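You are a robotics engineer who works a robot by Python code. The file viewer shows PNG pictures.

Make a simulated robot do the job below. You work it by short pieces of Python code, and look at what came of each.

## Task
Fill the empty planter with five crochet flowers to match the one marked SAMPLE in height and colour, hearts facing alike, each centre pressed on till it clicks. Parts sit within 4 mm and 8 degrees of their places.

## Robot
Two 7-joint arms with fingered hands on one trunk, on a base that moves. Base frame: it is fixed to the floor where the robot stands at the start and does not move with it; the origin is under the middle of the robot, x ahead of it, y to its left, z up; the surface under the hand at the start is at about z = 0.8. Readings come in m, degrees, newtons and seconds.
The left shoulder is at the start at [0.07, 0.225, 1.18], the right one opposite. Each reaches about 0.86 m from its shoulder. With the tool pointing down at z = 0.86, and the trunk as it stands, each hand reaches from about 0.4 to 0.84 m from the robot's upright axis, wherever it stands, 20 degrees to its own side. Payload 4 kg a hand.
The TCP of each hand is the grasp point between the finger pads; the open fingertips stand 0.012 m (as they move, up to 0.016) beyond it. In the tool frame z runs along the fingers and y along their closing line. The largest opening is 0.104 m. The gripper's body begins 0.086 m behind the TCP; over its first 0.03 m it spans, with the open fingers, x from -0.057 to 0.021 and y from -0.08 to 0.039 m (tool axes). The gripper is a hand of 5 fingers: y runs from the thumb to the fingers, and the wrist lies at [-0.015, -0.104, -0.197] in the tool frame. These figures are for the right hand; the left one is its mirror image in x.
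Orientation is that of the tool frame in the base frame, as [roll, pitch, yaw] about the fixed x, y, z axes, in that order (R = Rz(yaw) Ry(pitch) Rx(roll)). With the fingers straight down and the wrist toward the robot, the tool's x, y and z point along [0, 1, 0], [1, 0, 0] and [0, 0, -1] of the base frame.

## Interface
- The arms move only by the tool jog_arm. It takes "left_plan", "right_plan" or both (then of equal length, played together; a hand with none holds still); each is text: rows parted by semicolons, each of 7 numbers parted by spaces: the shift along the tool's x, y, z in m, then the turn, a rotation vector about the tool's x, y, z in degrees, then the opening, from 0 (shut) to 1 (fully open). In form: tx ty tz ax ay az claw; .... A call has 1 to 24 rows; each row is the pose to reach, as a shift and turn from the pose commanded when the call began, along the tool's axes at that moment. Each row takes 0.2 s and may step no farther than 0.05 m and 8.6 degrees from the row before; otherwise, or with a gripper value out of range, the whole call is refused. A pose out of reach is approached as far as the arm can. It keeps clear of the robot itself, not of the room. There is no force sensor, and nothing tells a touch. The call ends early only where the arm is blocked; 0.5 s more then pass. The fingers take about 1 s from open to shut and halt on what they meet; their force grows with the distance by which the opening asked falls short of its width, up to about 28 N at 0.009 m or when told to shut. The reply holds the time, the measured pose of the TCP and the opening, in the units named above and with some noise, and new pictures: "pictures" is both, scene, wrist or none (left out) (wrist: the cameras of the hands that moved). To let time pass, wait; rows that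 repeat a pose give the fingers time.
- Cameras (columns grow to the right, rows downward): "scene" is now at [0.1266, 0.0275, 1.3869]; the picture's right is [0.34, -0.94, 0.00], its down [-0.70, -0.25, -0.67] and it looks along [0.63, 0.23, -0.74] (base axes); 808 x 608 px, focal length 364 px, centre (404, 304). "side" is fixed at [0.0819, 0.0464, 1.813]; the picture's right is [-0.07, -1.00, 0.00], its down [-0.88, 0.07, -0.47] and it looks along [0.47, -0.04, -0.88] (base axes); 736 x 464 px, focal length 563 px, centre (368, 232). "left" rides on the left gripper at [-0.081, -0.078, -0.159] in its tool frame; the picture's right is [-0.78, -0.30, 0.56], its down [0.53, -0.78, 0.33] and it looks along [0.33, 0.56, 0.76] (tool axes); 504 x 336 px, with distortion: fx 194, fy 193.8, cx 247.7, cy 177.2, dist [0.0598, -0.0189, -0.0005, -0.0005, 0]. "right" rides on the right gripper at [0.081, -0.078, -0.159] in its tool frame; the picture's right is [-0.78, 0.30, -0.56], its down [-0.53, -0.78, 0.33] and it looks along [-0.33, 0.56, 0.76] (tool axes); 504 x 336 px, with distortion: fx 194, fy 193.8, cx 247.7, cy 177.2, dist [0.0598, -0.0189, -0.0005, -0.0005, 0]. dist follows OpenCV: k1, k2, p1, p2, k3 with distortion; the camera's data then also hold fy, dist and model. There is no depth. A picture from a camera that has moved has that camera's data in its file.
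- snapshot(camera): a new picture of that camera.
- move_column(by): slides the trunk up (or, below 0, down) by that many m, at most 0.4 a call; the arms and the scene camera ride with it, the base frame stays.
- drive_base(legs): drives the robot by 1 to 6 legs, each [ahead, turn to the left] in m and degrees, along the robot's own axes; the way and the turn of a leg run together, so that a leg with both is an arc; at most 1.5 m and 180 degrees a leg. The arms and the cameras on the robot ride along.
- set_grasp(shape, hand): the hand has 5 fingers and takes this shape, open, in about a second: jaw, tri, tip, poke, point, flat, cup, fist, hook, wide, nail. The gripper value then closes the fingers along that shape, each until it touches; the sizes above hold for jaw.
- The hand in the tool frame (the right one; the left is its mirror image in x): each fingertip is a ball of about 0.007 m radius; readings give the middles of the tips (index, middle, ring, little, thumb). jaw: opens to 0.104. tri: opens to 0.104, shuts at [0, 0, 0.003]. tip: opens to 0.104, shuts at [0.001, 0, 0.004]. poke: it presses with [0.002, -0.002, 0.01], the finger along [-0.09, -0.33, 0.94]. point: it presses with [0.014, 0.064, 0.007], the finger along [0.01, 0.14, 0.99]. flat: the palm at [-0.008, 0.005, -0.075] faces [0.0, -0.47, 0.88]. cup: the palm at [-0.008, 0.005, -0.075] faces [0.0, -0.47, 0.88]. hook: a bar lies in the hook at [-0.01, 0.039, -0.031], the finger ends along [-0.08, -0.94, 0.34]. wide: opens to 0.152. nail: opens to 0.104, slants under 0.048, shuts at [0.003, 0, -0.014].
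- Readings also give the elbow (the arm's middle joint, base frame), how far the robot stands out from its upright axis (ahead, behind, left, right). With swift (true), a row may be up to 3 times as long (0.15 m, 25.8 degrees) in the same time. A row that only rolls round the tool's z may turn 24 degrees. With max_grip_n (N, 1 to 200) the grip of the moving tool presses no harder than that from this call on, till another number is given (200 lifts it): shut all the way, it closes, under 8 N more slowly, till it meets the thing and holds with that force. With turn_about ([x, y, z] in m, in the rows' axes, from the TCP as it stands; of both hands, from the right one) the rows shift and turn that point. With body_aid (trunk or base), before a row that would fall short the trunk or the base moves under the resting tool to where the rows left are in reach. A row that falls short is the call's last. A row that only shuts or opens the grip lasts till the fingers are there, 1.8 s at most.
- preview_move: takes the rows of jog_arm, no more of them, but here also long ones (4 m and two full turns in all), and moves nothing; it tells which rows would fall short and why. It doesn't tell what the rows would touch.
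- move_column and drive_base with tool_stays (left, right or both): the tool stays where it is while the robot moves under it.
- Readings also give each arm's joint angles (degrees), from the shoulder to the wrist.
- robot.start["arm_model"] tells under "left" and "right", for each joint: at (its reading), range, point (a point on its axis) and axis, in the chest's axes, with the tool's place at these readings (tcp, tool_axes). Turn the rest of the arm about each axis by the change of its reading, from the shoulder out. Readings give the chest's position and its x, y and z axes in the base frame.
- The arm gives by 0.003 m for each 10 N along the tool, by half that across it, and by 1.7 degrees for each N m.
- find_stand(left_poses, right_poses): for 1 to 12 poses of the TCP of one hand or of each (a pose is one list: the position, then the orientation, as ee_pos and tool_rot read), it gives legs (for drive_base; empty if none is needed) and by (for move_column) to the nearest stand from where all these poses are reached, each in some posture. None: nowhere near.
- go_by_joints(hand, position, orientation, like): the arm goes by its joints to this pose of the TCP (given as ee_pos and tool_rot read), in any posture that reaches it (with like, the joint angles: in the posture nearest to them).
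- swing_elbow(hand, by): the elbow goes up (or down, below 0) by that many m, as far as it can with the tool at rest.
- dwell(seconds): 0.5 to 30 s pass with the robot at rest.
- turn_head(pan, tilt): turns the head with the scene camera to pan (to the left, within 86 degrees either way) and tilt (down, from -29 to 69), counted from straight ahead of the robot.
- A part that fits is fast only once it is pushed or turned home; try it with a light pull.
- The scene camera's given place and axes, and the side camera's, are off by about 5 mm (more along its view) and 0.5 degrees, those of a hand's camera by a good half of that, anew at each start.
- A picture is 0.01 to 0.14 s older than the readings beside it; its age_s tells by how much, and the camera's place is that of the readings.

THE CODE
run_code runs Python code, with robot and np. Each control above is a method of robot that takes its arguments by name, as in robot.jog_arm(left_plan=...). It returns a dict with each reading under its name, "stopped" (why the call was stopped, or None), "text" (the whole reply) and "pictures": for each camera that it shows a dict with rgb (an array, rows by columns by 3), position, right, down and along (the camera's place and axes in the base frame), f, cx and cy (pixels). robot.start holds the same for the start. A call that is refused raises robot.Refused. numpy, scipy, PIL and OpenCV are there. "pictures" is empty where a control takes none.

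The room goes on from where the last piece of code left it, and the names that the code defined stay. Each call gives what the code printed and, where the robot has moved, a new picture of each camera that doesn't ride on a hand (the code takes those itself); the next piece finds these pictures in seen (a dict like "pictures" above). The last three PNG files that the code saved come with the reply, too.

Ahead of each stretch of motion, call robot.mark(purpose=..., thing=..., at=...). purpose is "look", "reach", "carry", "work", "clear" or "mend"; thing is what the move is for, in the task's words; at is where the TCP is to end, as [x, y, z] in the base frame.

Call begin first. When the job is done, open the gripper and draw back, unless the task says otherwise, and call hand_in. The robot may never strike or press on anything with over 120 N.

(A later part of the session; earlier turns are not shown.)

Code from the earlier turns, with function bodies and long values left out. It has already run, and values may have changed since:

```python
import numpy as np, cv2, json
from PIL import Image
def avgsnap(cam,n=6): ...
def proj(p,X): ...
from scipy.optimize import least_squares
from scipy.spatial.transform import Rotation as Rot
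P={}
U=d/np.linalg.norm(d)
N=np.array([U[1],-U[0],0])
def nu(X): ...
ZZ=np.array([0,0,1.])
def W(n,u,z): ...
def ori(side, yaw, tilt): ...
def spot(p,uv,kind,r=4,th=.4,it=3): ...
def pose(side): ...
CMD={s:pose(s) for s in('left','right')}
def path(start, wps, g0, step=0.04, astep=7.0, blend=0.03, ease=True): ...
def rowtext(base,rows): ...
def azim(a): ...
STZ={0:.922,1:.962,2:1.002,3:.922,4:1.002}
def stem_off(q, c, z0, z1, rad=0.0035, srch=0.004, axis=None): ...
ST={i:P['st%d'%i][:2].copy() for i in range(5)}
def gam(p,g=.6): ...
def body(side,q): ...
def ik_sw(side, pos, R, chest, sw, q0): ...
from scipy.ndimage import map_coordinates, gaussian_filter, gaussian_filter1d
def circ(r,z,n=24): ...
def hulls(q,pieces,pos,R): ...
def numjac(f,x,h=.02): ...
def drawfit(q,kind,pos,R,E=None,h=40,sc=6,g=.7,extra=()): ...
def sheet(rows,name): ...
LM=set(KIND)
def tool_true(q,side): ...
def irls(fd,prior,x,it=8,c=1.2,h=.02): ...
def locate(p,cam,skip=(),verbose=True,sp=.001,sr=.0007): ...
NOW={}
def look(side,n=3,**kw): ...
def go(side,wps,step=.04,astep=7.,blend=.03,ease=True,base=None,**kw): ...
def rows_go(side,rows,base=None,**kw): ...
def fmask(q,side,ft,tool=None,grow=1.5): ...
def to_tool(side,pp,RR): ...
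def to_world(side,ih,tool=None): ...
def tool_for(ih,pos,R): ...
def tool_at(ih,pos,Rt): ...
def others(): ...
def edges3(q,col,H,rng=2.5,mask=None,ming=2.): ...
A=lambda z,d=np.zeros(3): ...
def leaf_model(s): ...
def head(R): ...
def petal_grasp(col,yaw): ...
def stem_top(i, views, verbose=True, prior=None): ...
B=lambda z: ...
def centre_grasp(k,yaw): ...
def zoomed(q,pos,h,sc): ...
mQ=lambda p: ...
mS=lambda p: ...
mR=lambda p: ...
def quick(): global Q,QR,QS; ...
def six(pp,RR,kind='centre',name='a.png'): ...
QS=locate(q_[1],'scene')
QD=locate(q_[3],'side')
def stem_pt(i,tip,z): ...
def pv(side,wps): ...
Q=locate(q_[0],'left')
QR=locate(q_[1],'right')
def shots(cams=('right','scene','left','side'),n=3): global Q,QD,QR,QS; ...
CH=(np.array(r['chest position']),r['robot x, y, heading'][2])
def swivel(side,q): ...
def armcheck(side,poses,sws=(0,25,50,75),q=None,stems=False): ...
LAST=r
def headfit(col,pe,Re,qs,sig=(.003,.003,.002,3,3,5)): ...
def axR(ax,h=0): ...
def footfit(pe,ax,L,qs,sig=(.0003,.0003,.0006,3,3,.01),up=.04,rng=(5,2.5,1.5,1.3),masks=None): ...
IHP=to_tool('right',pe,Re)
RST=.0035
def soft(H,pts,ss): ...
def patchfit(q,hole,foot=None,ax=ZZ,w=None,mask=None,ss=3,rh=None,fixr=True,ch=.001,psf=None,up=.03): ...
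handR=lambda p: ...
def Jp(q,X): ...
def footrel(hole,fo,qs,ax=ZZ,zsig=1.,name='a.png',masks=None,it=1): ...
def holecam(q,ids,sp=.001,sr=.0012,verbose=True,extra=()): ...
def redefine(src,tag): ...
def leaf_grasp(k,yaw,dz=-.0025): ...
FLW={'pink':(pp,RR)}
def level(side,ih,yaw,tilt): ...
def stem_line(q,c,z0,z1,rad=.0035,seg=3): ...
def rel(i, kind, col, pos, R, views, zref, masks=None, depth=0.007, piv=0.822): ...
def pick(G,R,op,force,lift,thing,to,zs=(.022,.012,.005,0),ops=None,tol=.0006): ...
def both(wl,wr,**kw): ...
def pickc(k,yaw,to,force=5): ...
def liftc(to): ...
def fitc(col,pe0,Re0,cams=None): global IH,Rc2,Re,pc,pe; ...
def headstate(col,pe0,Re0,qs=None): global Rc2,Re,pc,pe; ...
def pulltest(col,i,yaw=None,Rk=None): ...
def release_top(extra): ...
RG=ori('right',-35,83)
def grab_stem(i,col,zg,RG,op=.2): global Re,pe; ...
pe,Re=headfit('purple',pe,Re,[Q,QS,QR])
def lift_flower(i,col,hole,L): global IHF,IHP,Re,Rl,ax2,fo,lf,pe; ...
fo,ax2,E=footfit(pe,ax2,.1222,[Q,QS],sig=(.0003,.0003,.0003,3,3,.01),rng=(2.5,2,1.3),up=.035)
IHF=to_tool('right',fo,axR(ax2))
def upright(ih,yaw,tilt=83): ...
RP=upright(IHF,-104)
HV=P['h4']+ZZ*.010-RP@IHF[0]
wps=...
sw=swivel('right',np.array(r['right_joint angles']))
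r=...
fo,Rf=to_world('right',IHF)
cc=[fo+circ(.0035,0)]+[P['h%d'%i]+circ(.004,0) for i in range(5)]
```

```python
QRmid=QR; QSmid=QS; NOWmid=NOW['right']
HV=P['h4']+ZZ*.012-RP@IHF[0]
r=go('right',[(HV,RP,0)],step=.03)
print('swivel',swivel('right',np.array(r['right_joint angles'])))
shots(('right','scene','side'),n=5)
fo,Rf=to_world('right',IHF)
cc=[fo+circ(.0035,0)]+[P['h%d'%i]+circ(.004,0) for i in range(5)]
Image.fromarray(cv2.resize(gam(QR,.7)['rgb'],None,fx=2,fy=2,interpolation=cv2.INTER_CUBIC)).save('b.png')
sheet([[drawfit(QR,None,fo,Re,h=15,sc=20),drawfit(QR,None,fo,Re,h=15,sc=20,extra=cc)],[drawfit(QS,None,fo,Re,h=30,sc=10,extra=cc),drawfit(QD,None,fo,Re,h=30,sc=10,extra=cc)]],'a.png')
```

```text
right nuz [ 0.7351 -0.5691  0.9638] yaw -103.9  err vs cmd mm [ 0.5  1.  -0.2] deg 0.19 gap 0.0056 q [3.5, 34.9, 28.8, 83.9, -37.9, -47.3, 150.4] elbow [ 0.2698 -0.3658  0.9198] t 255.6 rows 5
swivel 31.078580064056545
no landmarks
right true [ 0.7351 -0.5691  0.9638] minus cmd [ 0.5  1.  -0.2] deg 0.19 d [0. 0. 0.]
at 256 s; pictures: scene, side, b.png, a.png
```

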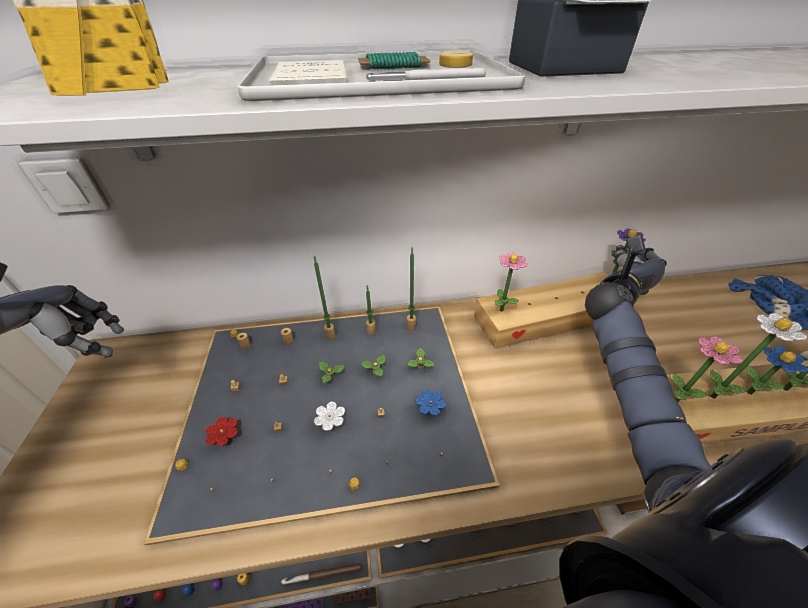

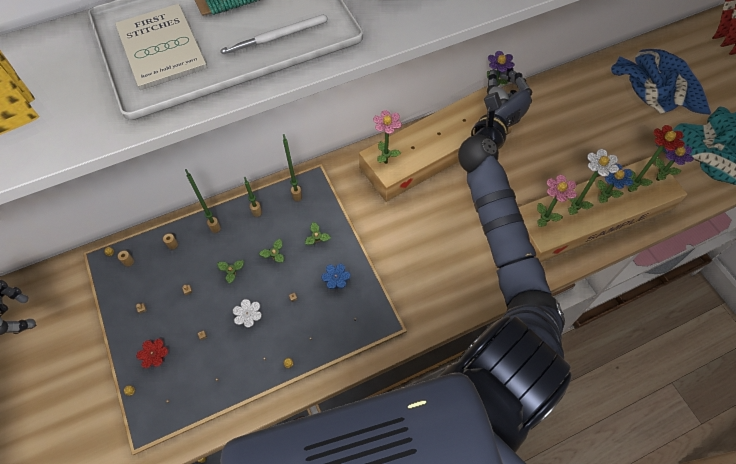

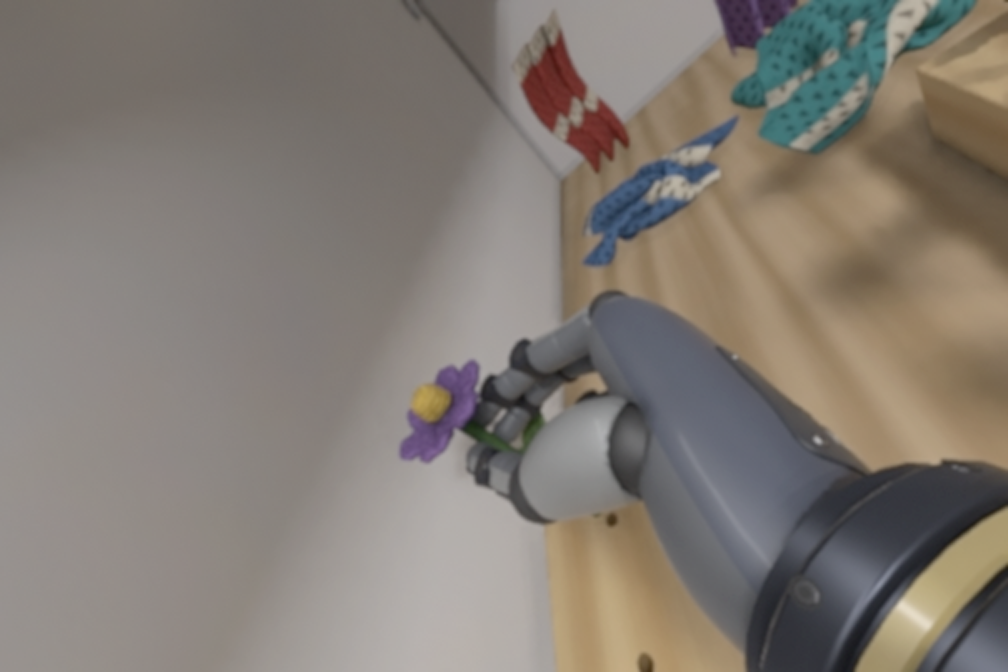

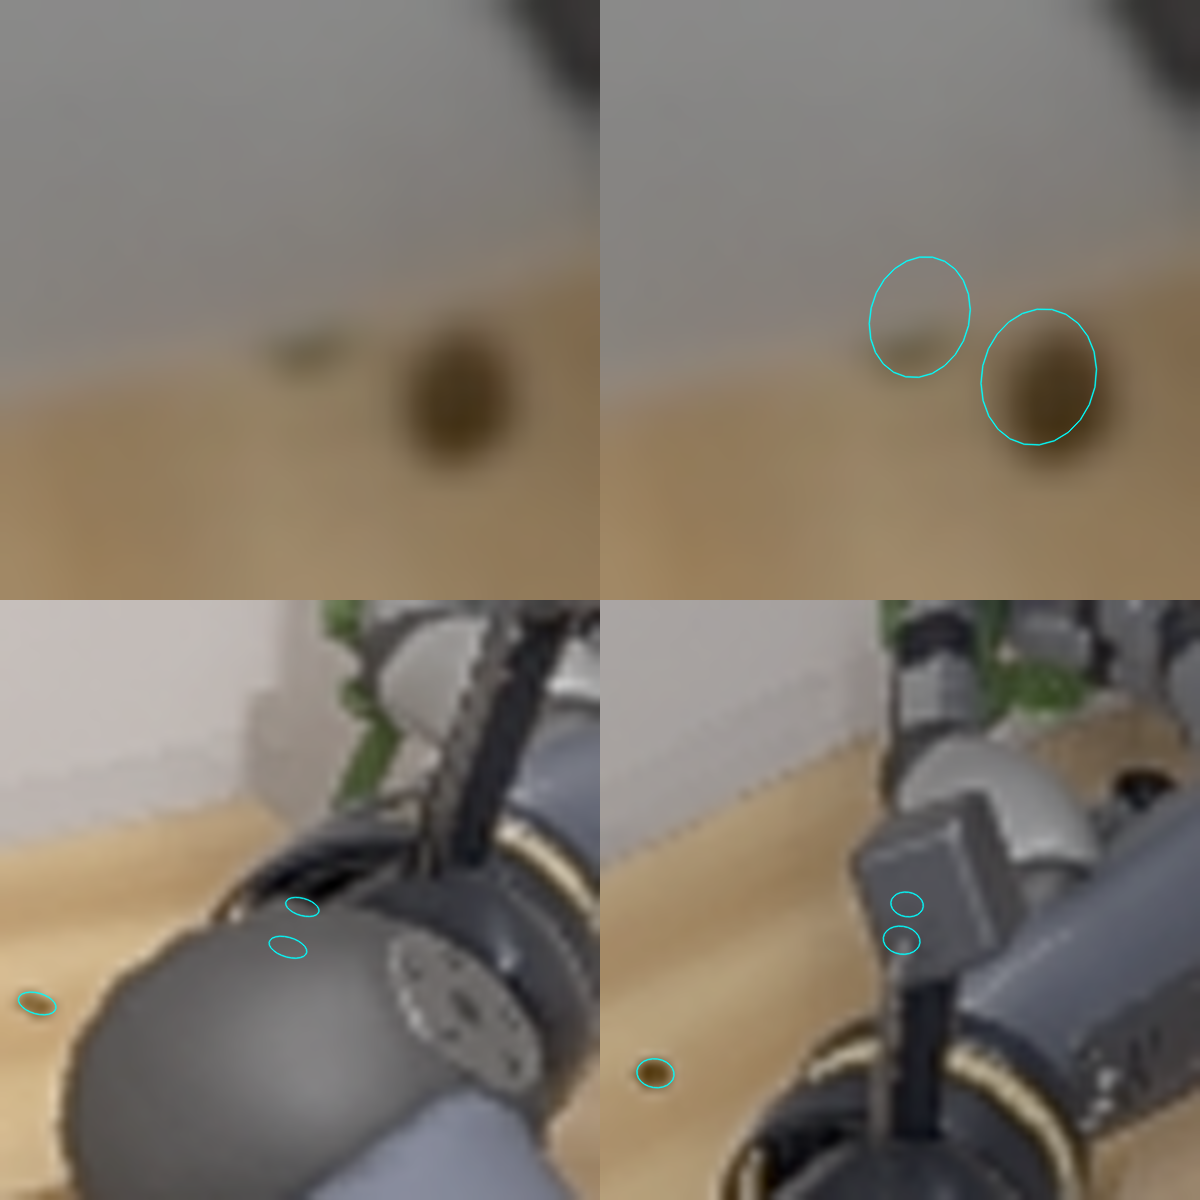

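```python
thumbR=lambda p:(p[:,1]-257.2)+(p[:,0]-299)*.2<1.3
x4,im4,e4=patchfit(QR,P['h4'],mask=lambda p:thumbR(p)|(p[:,0]<301.5)); print(x4.round(2),e4)
uv3,m=spot(QR,proj(QR,P['h3'])+1,'dark',r=4); 
qp=dict(QR); qp['rgb']=np.pad(QR['rgb'],((0,12),(0,0),(0,0)),mode='edge'); x3,im3,e3=patchfit(qp,P['h3'],mask=lambda p:p[:,1]>335); print(x3.round(2),e3,proj(QR,P['h3']))
QR2=holecam(QR,[],extra=[(P['h4'],proj(QR,P['h4'])+x4[:2]),(P['h3'],proj(QR,P['h3'])+x3[:2])])
tt=tool_true(QR2,'right'); print('tcp',nu(tt[0]))
# hand height from the petals in the fixed cameras
pw,Rw=to_world('right',IHP,tt); print('petal by hand',nu(pw)); p_s,_=headfit('purple',pw,Rw,[QS,QD],sig=(.003,.003,.003,2,2,4))
p_r,R_r=headfit('purple',pw,Rw,[QR2],sig=(.001,.001,.0005,2,2,4)); print('petal in tool now',tt[1].T@(p_r-tt[0]),'at lift',IHP[0])
fo,Rf=to_world('right',IHF,tt); print('foot - hole',(nu(fo-P['h4'])*1000).round(2),'axis',nu(Rf[:,2]))
def sliver(q,fo,ax):
    c=proj(q,fo); w=6; x0,y0=c.round().astype(int)-[w,w-2]; n=2*w+1; ss=4; pad=4
    I=q['rgb'][y0:y0+n,x0:x0+n].astype(float).reshape(-1,3)
    g=(np.arange((n+2*pad)*ss)+.5)/ss-.5-pad; GX,GY=np.meshgrid(g+x0,g+y0); pts=np.c_[GX.ravel(),GY.ravel()]
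    px=np.stack(np.meshgrid(np.arange(n)+x0,np.arange(n)+y0),-1).reshape(-1,2).astype(float); ok=(px[:,0]<c[0]+2.6)&(abs(px[:,1]-c[1]-1.5)<5)
    bl=lambda m:gaussian_filter(m.reshape(GX.shape),.82*ss).reshape(n+2*pad,ss,n+2*pad,ss).mean((1,3))[pad:-pad,pad:-pad].ravel()
    out=[]
    for ch in(0.0001,.001):
        Hs=hulls(q,[np.r_[circ(RST,.03),circ(RST,ch),circ(RST-ch,0)]],fo,axR(ax))
        def model(x):
            T=np.clip(.5-((pts[:,1]-c[1]-x[2])+(pts[:,0]-c[0])*x[3])*ss,0,1); S=bl(soft(Hs,pts-x[:2],ss)*(1-T)); T=bl(T); B=1-S-T
            A=np.stack([B,B*(px[:,0]-c[0])/w,T,T*(px[:,1]-c[1])/w],1); base=S[:,None]*np.array([38,46,20.]); co=np.linalg.lstsq(A[ok],(I-base)[ok],rcond=None)[0]; return A@co+base
        f=lambda x:np.r_[((model(x)-I)[ok]).ravel()/2,x[:2]/2]
        s=least_squares(f,[0,0,1,.2],jac=lambda x:numjac(f,x,.03)); print('chamfer',ch,'shift px',s.x.round(2),'rms',np.sqrt(np.mean(s.fun**2))*2,'mm',np.linalg.solve(Jp(q,fo)[:,:2],s.x[:2]).round(2))
sliver(QR2,fo,Rf[:,2]); print(Jp(QR2,fo))
```

```text
[ 0.91  1.26 -0.    0.   -0.03  0.    0.86 -0.07] 1.6334847813744628
[ 1.33  2.47 -0.   -0.    0.04  0.    0.88 -0.06] 4.835012085855333 [321.0762 329.6721]
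holecam right [-0.5  -0.77  1.59  0.41 -0.31  0.01] res [-0.01  0.06 -0.   -0.06]
tcp [ 0.736  -0.5708  0.9639]
petal by hand [ 0.7395 -0.5697  0.9934]
petal nuz [ 0.7399 -0.5694  0.992 ] head -81.6 axis [-0.01   0.017  1.   ] n [42, 64] rms 0.16 sd [0.62 0.3  0.51 0.61 0.67 0.69] bias [ 0.08 -0.07]
petal nuz [ 0.7396 -0.5698  0.993 ] head -81.9 axis [-0.015  0.017  1.   ] n [114] rms 0.32 sd [0.59 0.2  0.29 0.25 0.3  0.39] bias [0.11]
petal in tool now [ 0.0292 -0.0024 -0.0005] at lift [ 0.0296 -0.0025 -0.0008]
foot - hole [ 1.23 -0.76 11.94] axis [0.0014 0.0015 1.    ]
chamfer 0.0001 shift px [-0.58 -0.38  0.98  0.31] rms 1.9519403209404886 mm [ 0.76 -0.61]
chamfer 0.001 shift px [-0.12 -0.08  0.98  0.31] rms 1.9513910513267936 mm [ 0.16 -0.13]
[[-0.7149  0.066  -0.5037]
 [ 0.1825  0.8403 -0.3311]]
at 256 s; pictures: none, as the robot has not moved
```

```python
QRh=QR
p0,R0_=CMD['right']; d=-N*.0018+U*.00125-ZZ*.007
r=rows_go('right',[(p0+d*np.array([.8,.8,.55]),R0_,0),(p0+d,R0_,0)],base=CMD['right'])
shots(('right','scene','side'),n=5)
thumbR=lambda p:(p[:,1]-257.0)+(p[:,0]-299)*.3<1.5
def hole34(QR):
    qp=dict(QR); qp['rgb']=np.pad(QR['rgb'],((0,12),(0,0),(0,0)),mode='edge'); x3,im3,e3=patchfit(qp,P['h3'],mask=lambda p:p[:,1]>335); print('h3',x3.round(2),round(e3,1))
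    return [(P['h3'],proj(QR,P['h3'])+x3[:2])]
ex=hole34(QR); QR2=holecam(QR,[],extra=ex)
x4,im4,e4=patchfit(QR2,P['h4'],mask=lambda p:thumbR(p)|(p[:,0]<300)); print(x4.round(2),e4)
QR2=holecam(QR,[],extra=ex+[(P['h4'],proj(QR2,P['h4'])+x4[:2])])
tt=tool_true(QR2,'right'); print('tcp',nu(tt[0]))
pw,Rw=to_world('right',IHP,tt); print('petal by hand',nu(pw)); p_s,_=headfit('purple',pw,Rw,[QS,QD],sig=(.003,.003,.003,2,2,4))
fo,Rf=to_world('right',IHF,tt); print('foot - hole',(nu(fo-P['h4'])*1000).round(2))
cc=[fo+circ(.0035,0)]+[P['h%d'%i]+circ(.004,0) for i in range(5)]
sheet([[drawfit(QR2,None,fo,Re,h=15,sc=20),drawfit(QR2,None,fo,Re,h=15,sc=20,extra=cc)],[im4]],'a.png')
```

```text
right nuz [ 0.7337 -0.5682  0.9558] yaw -104.0  err vs cmd mm [ 0.9  0.7 -1.2] deg 0.25 gap 0.0056 q [3.2, 34.1, 28.9, 83.7, -38.9, -46.8, 151.2] elbow [ 0.2677 -0.3641  0.9164] t 256.5 rows 2
no landmarks
right true [ 0.7337 -0.5682  0.9558] minus cmd [ 0.9  0.7 -1.2] deg 0.25 d [0. 0. 0.]
h3 [ 1.25  1.89  0.   -0.   -0.02  0.    0.84 -0.04] 4.3
holecam right [-0.71 -0.85  0.89  0.4  -0.27  0.07] res [-0.01 -0.02]
[ 0.28  0.14 -0.   -0.   -0.    0.    0.84 -0.12] 1.1330435635858296
holecam right [-0.91 -1.12  0.49  0.34 -0.7  -0.26] res [ 0.09 -0.01 -0.15 -0.02]
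tcp [ 0.7342 -0.5693  0.957 ]
petal by hand [ 0.7377 -0.5682  0.9864]
petal nuz [ 0.7384 -0.5682  0.9849] head -82.0 axis [-0.005  0.014  1.   ] n [41, 65] rms 0.20 sd [0.63 0.3  0.52 0.59 0.7  0.71] bias [-0.03 -0.02]
foot - hole [-0.77  0.64  4.93]
at 256 s; pictures: scene, side, a.png
```

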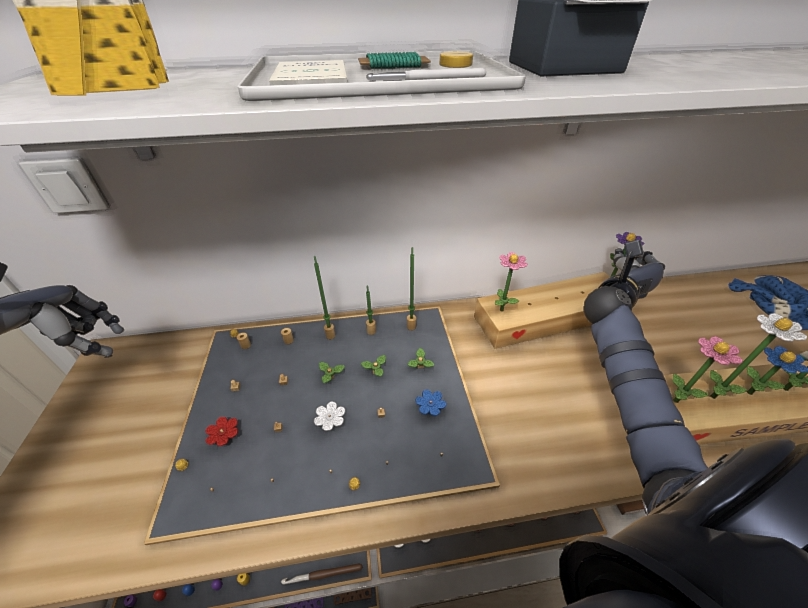

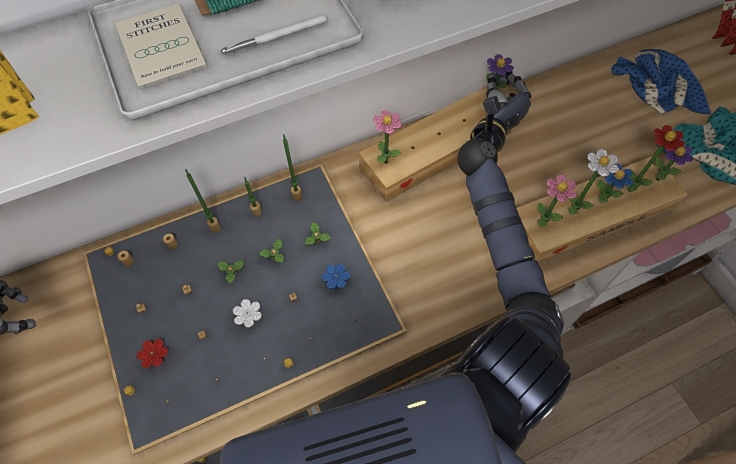

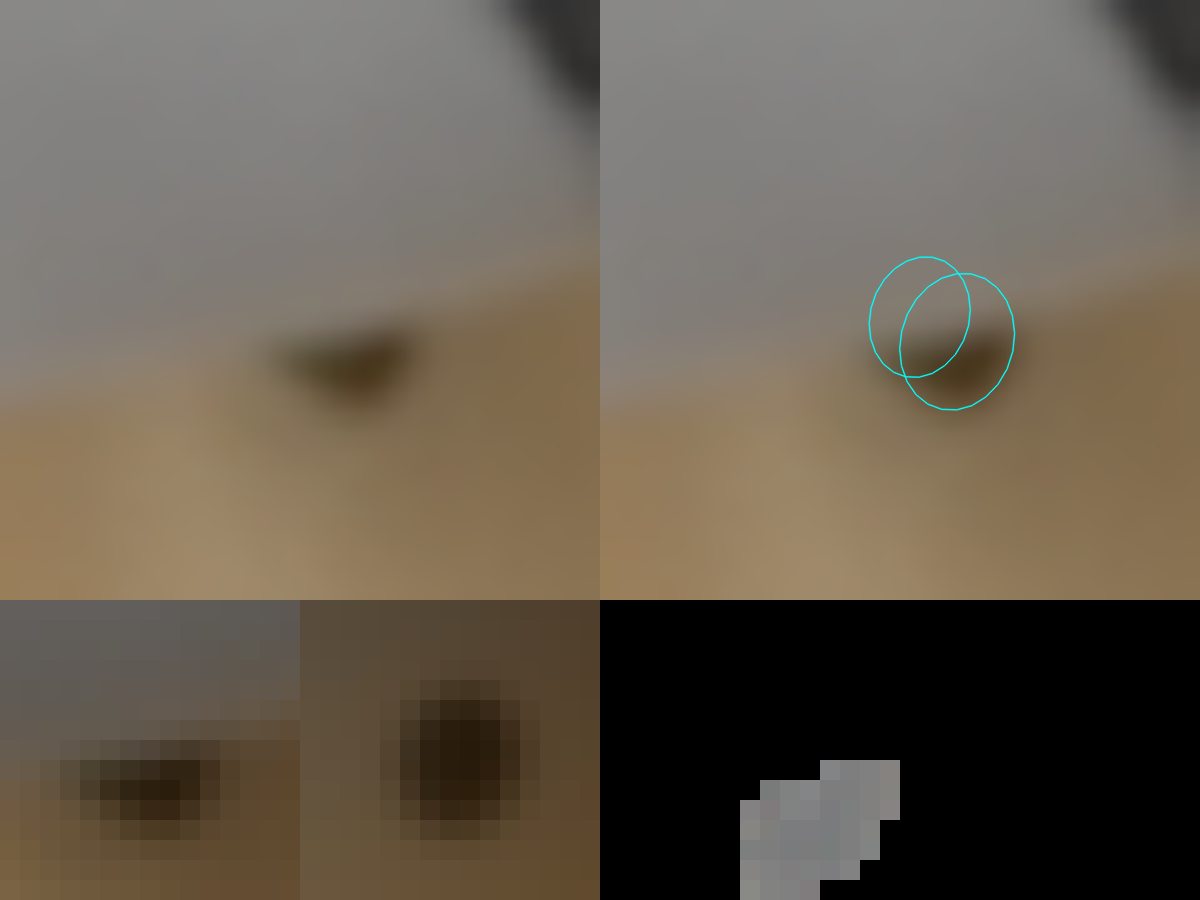

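```python
def cpx(q): return spot(q,proj(q,to_world('right',IHP,tool_true(q,'right'))[0]+ZZ*.008),'yellow',r=14)[0]
c0_=cpx(QR)
p0,R0_=CMD['right']
r=rows_go('right',[(p0-ZZ*z,R0_,0) for z in(.002,.004,.006,.0085)],base=CMD['right'])
shots(('right','scene','side'),n=3); print('centre px before/after',c0_,cpx(QR))
QR2=holecam(QR,[],extra=hole34(QR)); tt=tool_true(QR2,'right'); print('tcp',nu(tt[0]))
pw,Rw=to_world('right',IHP,tt); p_s,_=headfit('purple',pw,Rw,[QS,QD],sig=(.003,.003,.003,2,2,4))
fo,Rf=to_world('right',IHF,tt)
sheet([[drawfit(QR2,None,fo,Re,h=15,sc=20),drawfit(QR2,None,pw,Re,h=50,sc=6)]],'a.png')
```

```text
right nuz [ 0.7323 -0.5681  0.9479] yaw -104.0  err vs cmd mm [-0.5  0.8 -0.6] deg 0.14 gap 0.0056 q [3.1, 33.4, 29.0, 82.8, -40.3, -45.8, 152.3] elbow [ 0.2634 -0.3629  0.9152] t 257.5 rows 4
no landmarks
right true [ 0.7323 -0.5681  0.9479] minus cmd [-0.5  0.8 -0.6] deg 0.14 d [0. 0. 0.]
centre px before/after [214.1847 200.3904] [214.3138 200.3689]
h3 [ 0.68  2.    0.    0.    0.   -0.    0.84 -0.04] 3.8
holecam right [-0.28 -0.99  0.83  0.42 -0.14 -0.02] res [-0.01 -0.02]
tcp [ 0.7325 -0.5694  0.9484]
petal nuz [ 0.7371 -0.5684  0.9759] head -81.9 axis [-0.013  0.014  1.   ] n [43, 66] rms 0.17 sd [0.62 0.3  0.52 0.6  0.68 0.69] bias [ 0.01 -0.08]
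at 258 s; pictures: scene, side, a.png
```

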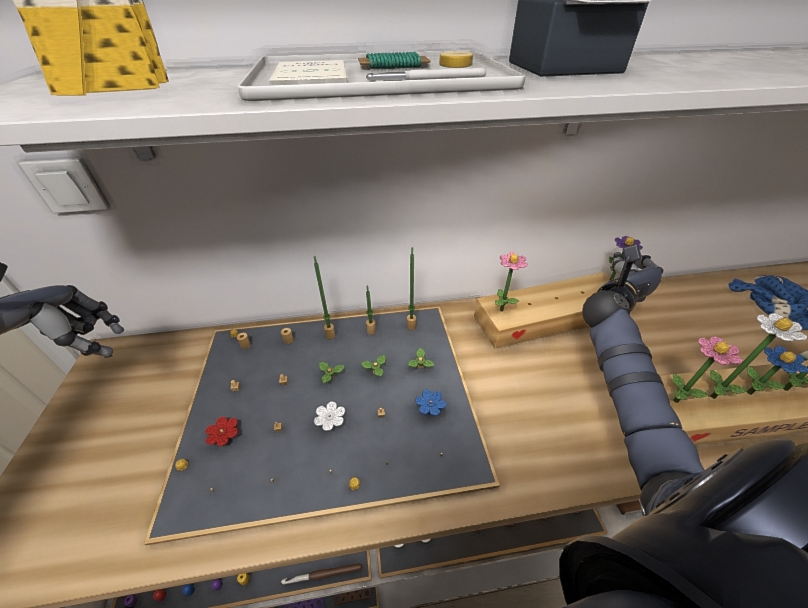

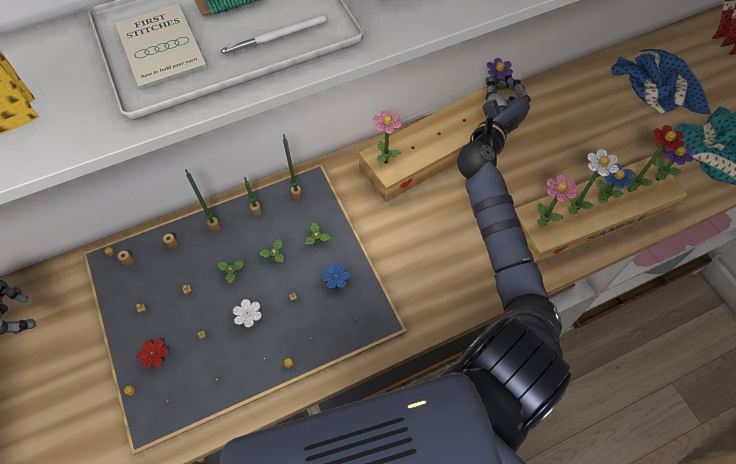

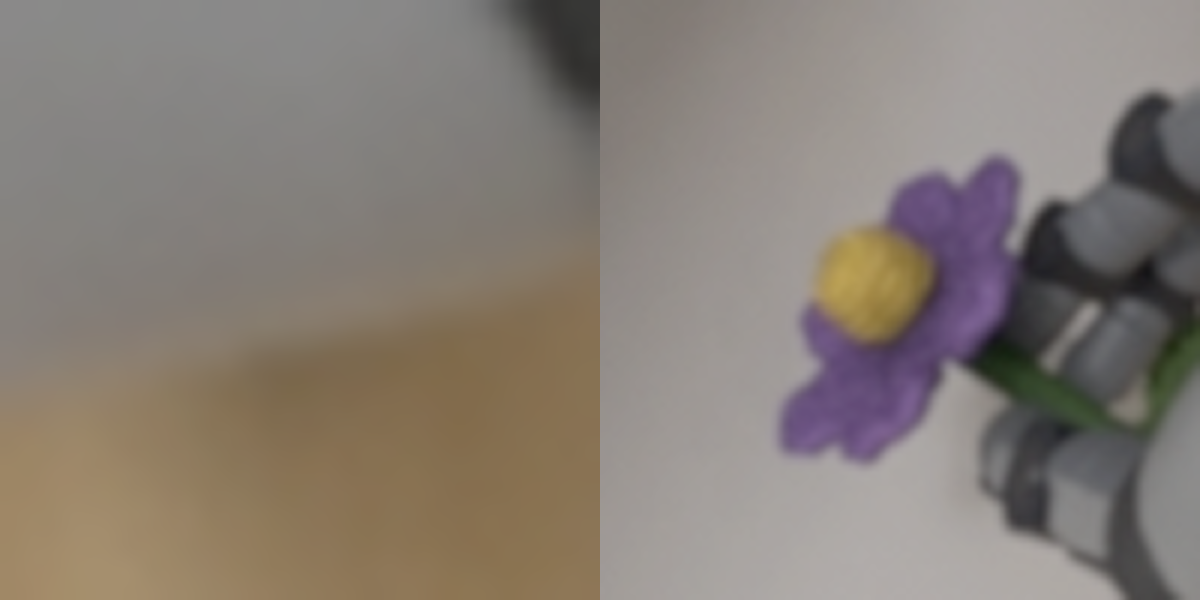

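```python
p0,R0_=CMD['right']; d=N*.0014
r=rows_go('right',[(p0+d*k-ZZ*z,R0_,0) for k,z in((.3,.004),(.7,.011),(1,.018),(1,.024),(1,.028),(1,.0305))],base=CMD['right'])
shots(('right','scene','side'),n=3); print('centre px',cpx(QR))
QR2=holecam(QR,[3]); tt=tool_true(QR2,'right'); print('tcp',nu(tt[0]))
pw,Rw=to_world('right',IHP,tt); p_s,R_s=headfit('purple',pw,Rw,[QS,QD,QR2],sig=(.003,.003,.003,2,2,4))
Image.fromarray(cv2.resize(gam(QR,.7)['rgb'],None,fx=2,fy=2,interpolation=cv2.INTER_CUBIC)).save('b.png')
```

```text
right nuz [ 0.7339 -0.5669  0.917 ] yaw -104.0  err vs cmd mm [-0.3  2.  -1. ] deg 0.12 gap 0.0056 q [7.1, 26.9, 34.0, 78.3, -48.0, -38.3, 151.4] elbow [ 0.2759 -0.3238  0.8996] t 259.3 rows 6
no landmarks
right true [ 0.7339 -0.5669  0.917 ] minus cmd [-0.3  2.  -1. ] deg 0.12 d [0. 0. 0.]
centre px [214.116  200.4501]
holecam right [-0.88 -2.12  1.69  0.79 -0.3   0.04] res [-0.02 -0.04]
tcp [ 0.7346 -0.5696  0.9182]
petal nuz [ 0.7383 -0.5686  0.9472] head -81.8 axis [-0.009  0.012  1.   ] n [44, 61, 118] rms 0.32 sd [0.42 0.16 0.23 0.23 0.28 0.35] bias [-0.03 -0.13  0.1 ]
at 259 s; pictures: scene, side, b.png
```

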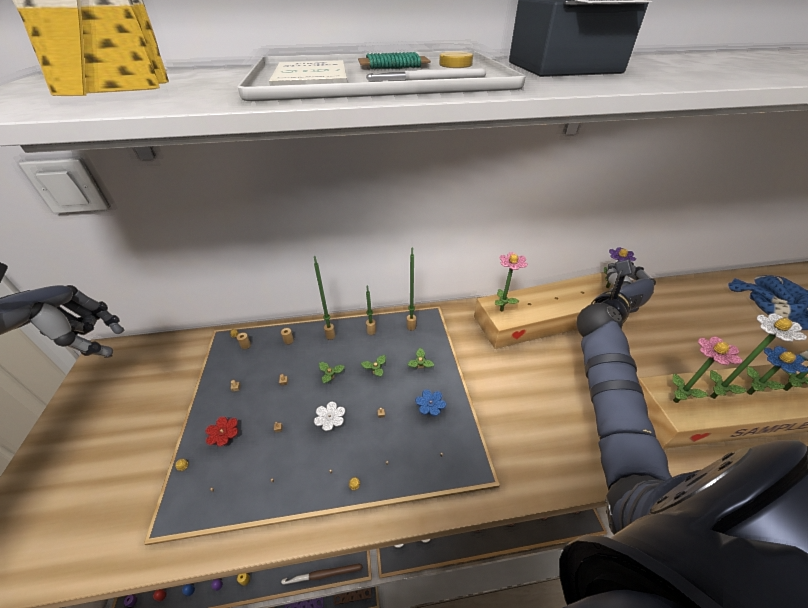

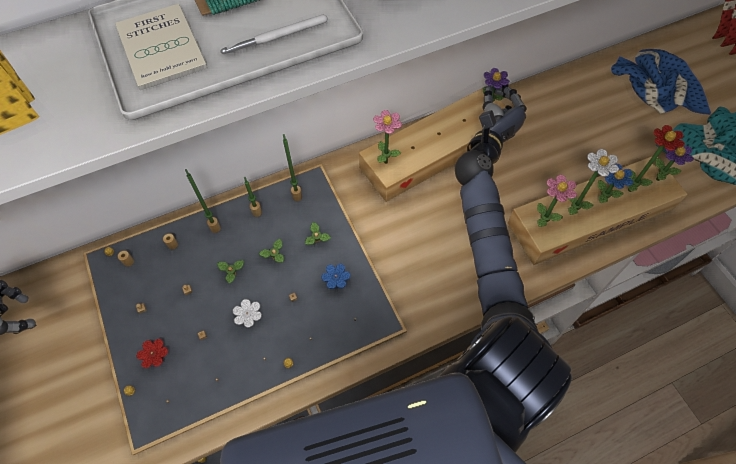

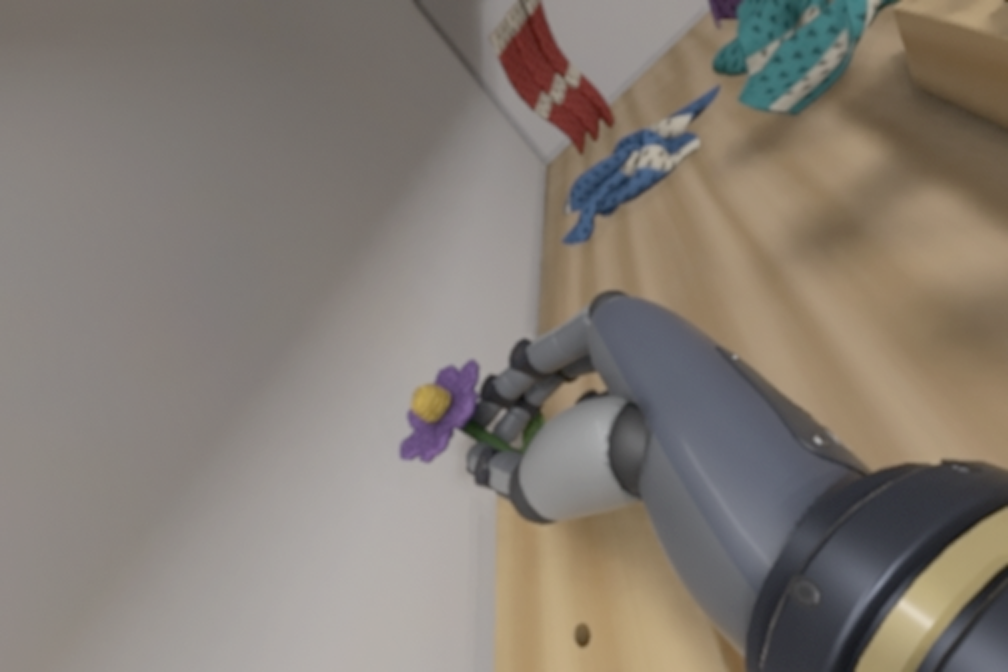

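```python
NOW['right']=tt; p0,R0_=tt; zh=azim(-14)
WAIT=(W(.605,-.24,.98),ori('right',-35,78))
wr=[(p0-zh*.045+ZZ*.003,R0_,.22),(W(.635,-.47,.955),ori('right',-98,82),.25),(W(.60,-.34,.975),ori('right',-65,80),.25),(WAIT[0],WAIT[1],.25)]
print(pv('right',wr)); armcheck('right',[(w[0],w[1]) for w in wr],sws=(15,35,50))
robot.mark(purpose='clear',thing='purple flower',at=WAIT[0].tolist())
r=rows_go('right',[(p0,R0_,.2)]+path((p0,R0_),wr,.2,.03,7.,.04))
shots(('scene','side'),n=4); pp,RR=headfit('purple',p_s,R_s,[QS,QD]); FLW['purple']=(pp,RR)
```

```text
every row is in reach
[ 0.6909 -0.5587  0.9212] sw15 q2 19 q7 142 bench 0.027 sample 0.046 | sw35 q2 30 q7 158 bench 0.040 sample 0.034 | sw50 q2 39 q7 168 bench 0.055 sample 0.023
[ 0.635 -0.47   0.955] sw15 q2 10 q7 130 bench 0.061 sample 0.093 | sw35 q2 23 q7 149 bench 0.069 sample 0.093 | sw50 q2 34 q7 161 bench 0.078 sample 0.086
[ 0.6   -0.34   0.975] sw15 q2 1 q7 76 bench 0.100 sample 0.113 | sw35 q2 14 q7 108 bench 0.114 sample 0.113 | sw50 q2 25 q7 134 bench 0.114 sample 0.113
[ 0.605 -0.24   0.98 ] sw15 q2 7 q7 46 bench 0.090 sample 0.095 | sw35 q2 20 q7 59 bench 0.112 sample 0.095 | sw50 q2 30 q7 255 bench 0.126 sample 0.095
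right nuz [ 0.6028 -0.238   0.9803] yaw -34.6  err vs cmd mm [-2.2  2.   0.3] deg 0.43 gap 0.0248 q [-44.6, 48.6, 29.5, 125.4, 2.0, -14.5, 136.1] elbow [ 0.1281 -0.4807  1.0219] t 263.9 rows 17
petal nuz [ 0.7387 -0.5694  0.946 ] head -83.0 axis [-0.011  0.006  1.   ] n [55, 63] rms 0.18 sd [0.61 0.29 0.51 0.63 0.68 0.7 ] bias [ 0.01 -0.04]
at 264 s; pictures: scene, side
```

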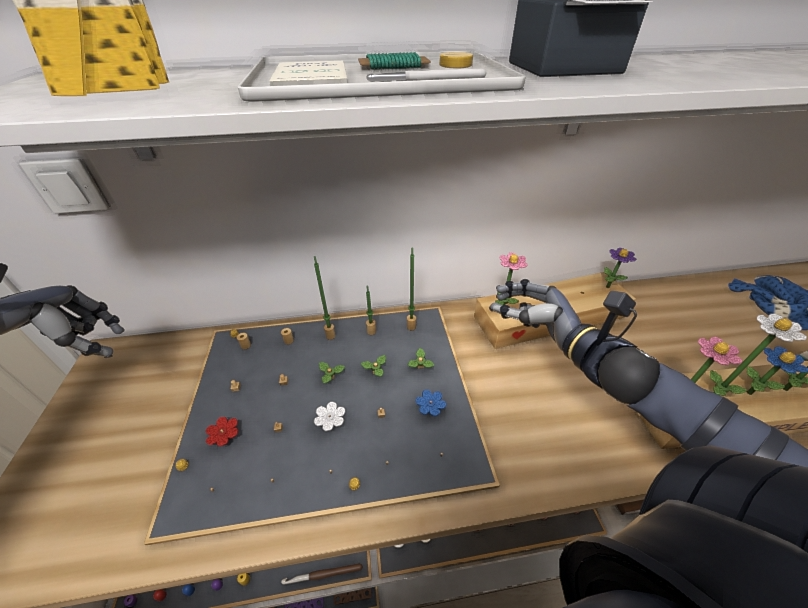

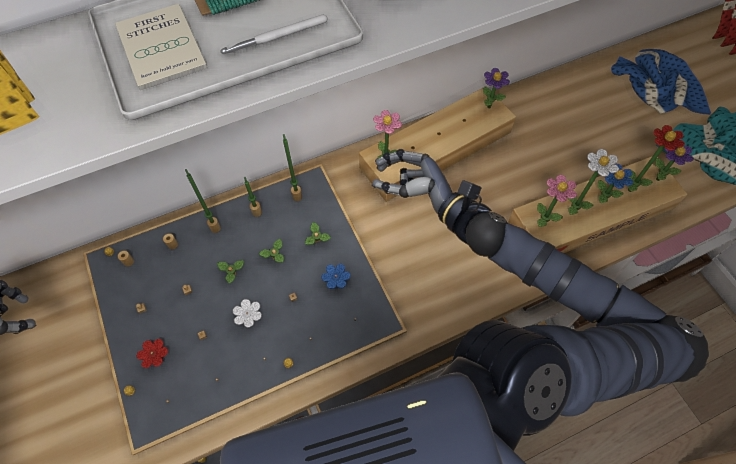

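```python
Gl,RL=leaf_grasp('lp2',69.9)
robot.mark(purpose='reach',thing='leaf for the tall stem',at=Gl.tolist())
r=robot.drive_base(legs=[[0,-20]],tool_stays='right'); print(r['stopped'])
r=robot.turn_head(pan=-8,tilt=42); LAST=r; print(r['text'])
```

```text
None
time: 268.9
left_ee_pos: [0.5949, 0.396, 0.989]
left_tool_rot: [179.7, 25.0, 95.7]
left_finger_gap: 0.0307
left_shape: tip
left_fingertips: [[-0.0003, 0.0236, 0.0035], [0.0091, -0.0042, -0.0469], [0.0247, -0.0074, -0.0561], [0.0366, -0.0075, -0.0624], [0.0007, -0.0246, 0.004]]
left_joint angles: [70.1, 41.5, -61.1, 77.8, 82.4, -58.8, 22.8]
left_elbow: [0.1759, 0.5165, 1.1084]
right_ee_pos: [0.6489, -0.0116, 0.9805]
right_tool_rot: [179.8, -78.2, 75.4]
right_finger_gap: 0.0248
right_shape: tri
right_fingertips: [[0.0094, 0.0205, 0.0037], [-0.0076, 0.0202, 0.0039], [-0.0252, -0.0067, -0.0557], [-0.0355, -0.0075, -0.0617], [0.0008, -0.021, 0.003]]
right_joint angles: [6.4, 54.1, -20.9, 116.3, 6.0, -21.4, 130.1]
right_elbow: [0.3009, -0.4154, 0.9882]
trunk travel left (down, up): [-0.68, 0.26]
robot x, y, heading: [0.0328, 0.0012, 20.3]
stands out: [0.721, 0.27, 0.509, 0.57]
chest position: [0.0292, 0.0053, 1.1846]
chest axes: [[0.9381, 0.3463, -0.0002], [-0.3463, 0.9381, 0.0], [0.0002, 0.0, 1.0]]
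head pan, tilt: [-7.9, 42.1]
at 269 s; pictures: scene, side
```

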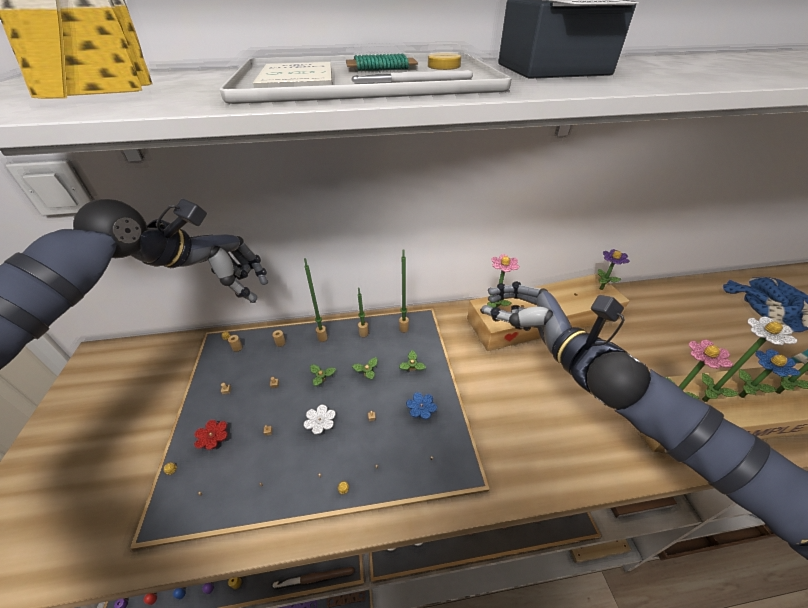

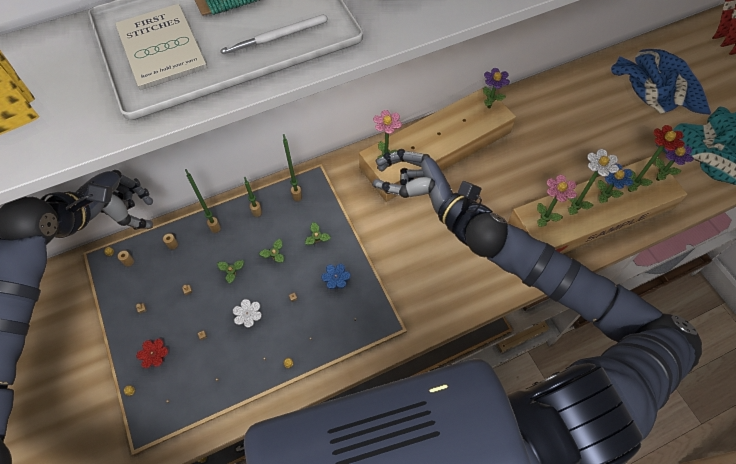

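```python
print(CH)
CH=(np.array(r['chest position']),np.degrees(np.arctan2(r['chest axes'][0][1],r['chest axes'][0][0]))); Rc=Rot.from_euler('z',CH[1],degrees=True).as_matrix(); print(CH)
CMD['left']=pose('left'); CMD['right']=pose('right')
LM.discard('c0')
qs={c:locate(avgsnap(c,5),c) for c in('left','right','scene','side')}
shots(n=5)
TIPS={}
for i in(2,3,4):
    z=STZ[i]; TIPS[i]=stem_top(i,[(q,z-.035,z-.005) for q in(Q,QR,QS,QD)])
print(nu(body('left',np.array(r['left_joint angles']))['tcp']*0),body('left',np.array(r['left_joint angles'])))
for i,y in((2,43),(4,50),(3,50)):
    R_=ori('left',y,25); b=np.r_[ST[i],0]+azim(y+90)*.0095
    print(i,pv('left',[(W(.62,nu(b)[1],.95),R_,0),(b+ZZ*(STZ[i]+.035),R_,0),(b+ZZ*.875,R_,0)]))
    for z in(STZ[i]+.035,.875):
        qq,e=ik_sw('left',b+ZZ*z,R_,CH,30,np.array(r['left_joint angles'])); bb=body('left',qq); print('   ',qq.round(0),round(e,1),'wrist',bb['wrist'],'elbow',bb['elbow'],'cam',bb['cam'])
Image.fromarray(cv2.resize(gam(QR,.7)['rgb'],None,fx=2,fy=2,interpolation=cv2.INTER_CUBIC)).save('b.png')
Image.fromarray(cv2.resize(gam(Q,.7)['rgb'],None,fx=2,fy=2,interpolation=cv2.INTER_CUBIC)).save('a.png')
```

```text
(array([0.0299, 0.0057, 1.1851]), 40.8)
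(array([0.0292, 0.0053, 1.1846]), np.float64(20.261645535046238))
locate left [-0.01  1.54  1.22] [-0.04  0.   -0.03] sd [0.19 0.28 0.29] res 0.16 blue ho0 ho2 ho3 ho4 lp2 lp3 lp4 stem2 stem3 stem4 white
locate right [-0.96 -0.8   0.74] [0.03 0.   0.03] sd [0.3  0.42 0.6 ] res 0.13 ho0 ho1 ho2 ho3 lp3 lp4 stem2 stem3 stem4
locate scene [-0.05  0.31  0.61] [ 0.  0. -0.] sd [0.4  0.44 0.38] res 0.18 blue c3 c4 ho0 ho1 ho2 ho3 ho4 lp2 lp3 lp4 red stem2 stem3 stem4 white
locate side [-0.06 -0.02  0.31] [-0.   -0.01 -0.  ] sd [0.57 0.61 0.58] res 0.19 blue c3 c4 ho0 ho1 ho2 ho3 ho4 lp2 lp3 lp4 red stem2 stem3 stem4 white
right true [ 0.6041 -0.2399  0.9815] minus cmd [1.2 0.3 0.9] deg 0.04 d [-0.9 -0.8  0.6]
left true [0.6967 0.1616 0.9885] minus cmd [-0.5  0.7 -1.8] deg 0.05 d [-0.   1.5  1.2]
stem 2 tip [0.7299 0.0732 1.0195] lean mm [0.12 0.07] sd [0.36 0.23] [(np.float64(-0.13), np.float64(7.3)), (np.float64(-0.01), np.float64(7.6)), (np.float64(-0.04), np.float64(7.5)), (np.float64(0.01), np.float64(7.4))]
stem 3 tip [ 0.7302 -0.0169  0.9395] lean mm [0.31 0.16] sd [0.42 0.3 ] [(np.float64(-0.31), np.float64(7.1)), (np.float64(0.02), np.float64(6.9)), (np.float64(-0.09), np.float64(7.5)), (np.float64(-0.07), np.float64(7.9))]
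stem 4 tip [ 0.7301 -0.1073  1.0195] lean mm [-0.04 -0.16] sd [0.35 0.24] [(np.float64(0.08), np.float64(7.2)), (np.float64(0.08), np.float64(7.1)), (np.float64(0.32), np.float64(7.8)), (np.float64(-0.04), np.float64(7.7))]
[0. 0. 0.] {'tcp': array([0.6961, 0.1613, 0.9887]), 'cam': array([0.6187, 0.1753, 1.1669]), 'wrist': array([0.6195, 0.2818, 1.1609]), 'elbow': array([0.3484, 0.4231, 1.1058]), 'thumb': array([0.6381, 0.1766, 0.9886]), 'fing': array([0.7636, 0.1622, 0.9805])}
2 every row is in reach
    [ 58.   6. -32.  84.   5. -99.  79.] 0.0 wrist [0.5808 0.0797 1.2094] elbow [0.389  0.2395 1.0246] cam [0.6705 0.0223 1.2153]
    [ 43.   7. -36.  79.  -2. -81.  85.] 0.0 wrist [0.5808 0.0797 1.0474] elbow [0.3368 0.2486 0.9555] cam [0.6705 0.0223 1.0533]
4 every row is in reach
    [ 69. -20. -40.  54.  -7. -97.  96.] 0.0 wrist [ 0.5814 -0.1188  1.2094] elbow [0.3903 0.0934 1.0872] cam [ 0.6775 -0.1648  1.2153]
    [ 56. -18. -47.  47. -11. -81. 106.] 0.0 wrist [ 0.5814 -0.1188  1.0474] elbow [0.363  0.1008 1.0224] cam [ 0.6775 -0.1648  1.0533]
3 every row is in reach
    [ 55.  -6. -41.  71.  -6. -94.  94.] 0.0 wrist [ 0.5812 -0.0287  1.1294] elbow [0.3769 0.1722 1.0095] cam [ 0.6773 -0.0747  1.1353]
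    [ 49.  -5. -44.  66.  -9. -85.  99.] 0.0 wrist [ 0.5812 -0.0287  1.0474] elbow [0.357  0.1757 0.9807] cam [ 0.6773 -0.0747  1.0533]
at 269 s; pictures: scene, side, b.png, a.png
```

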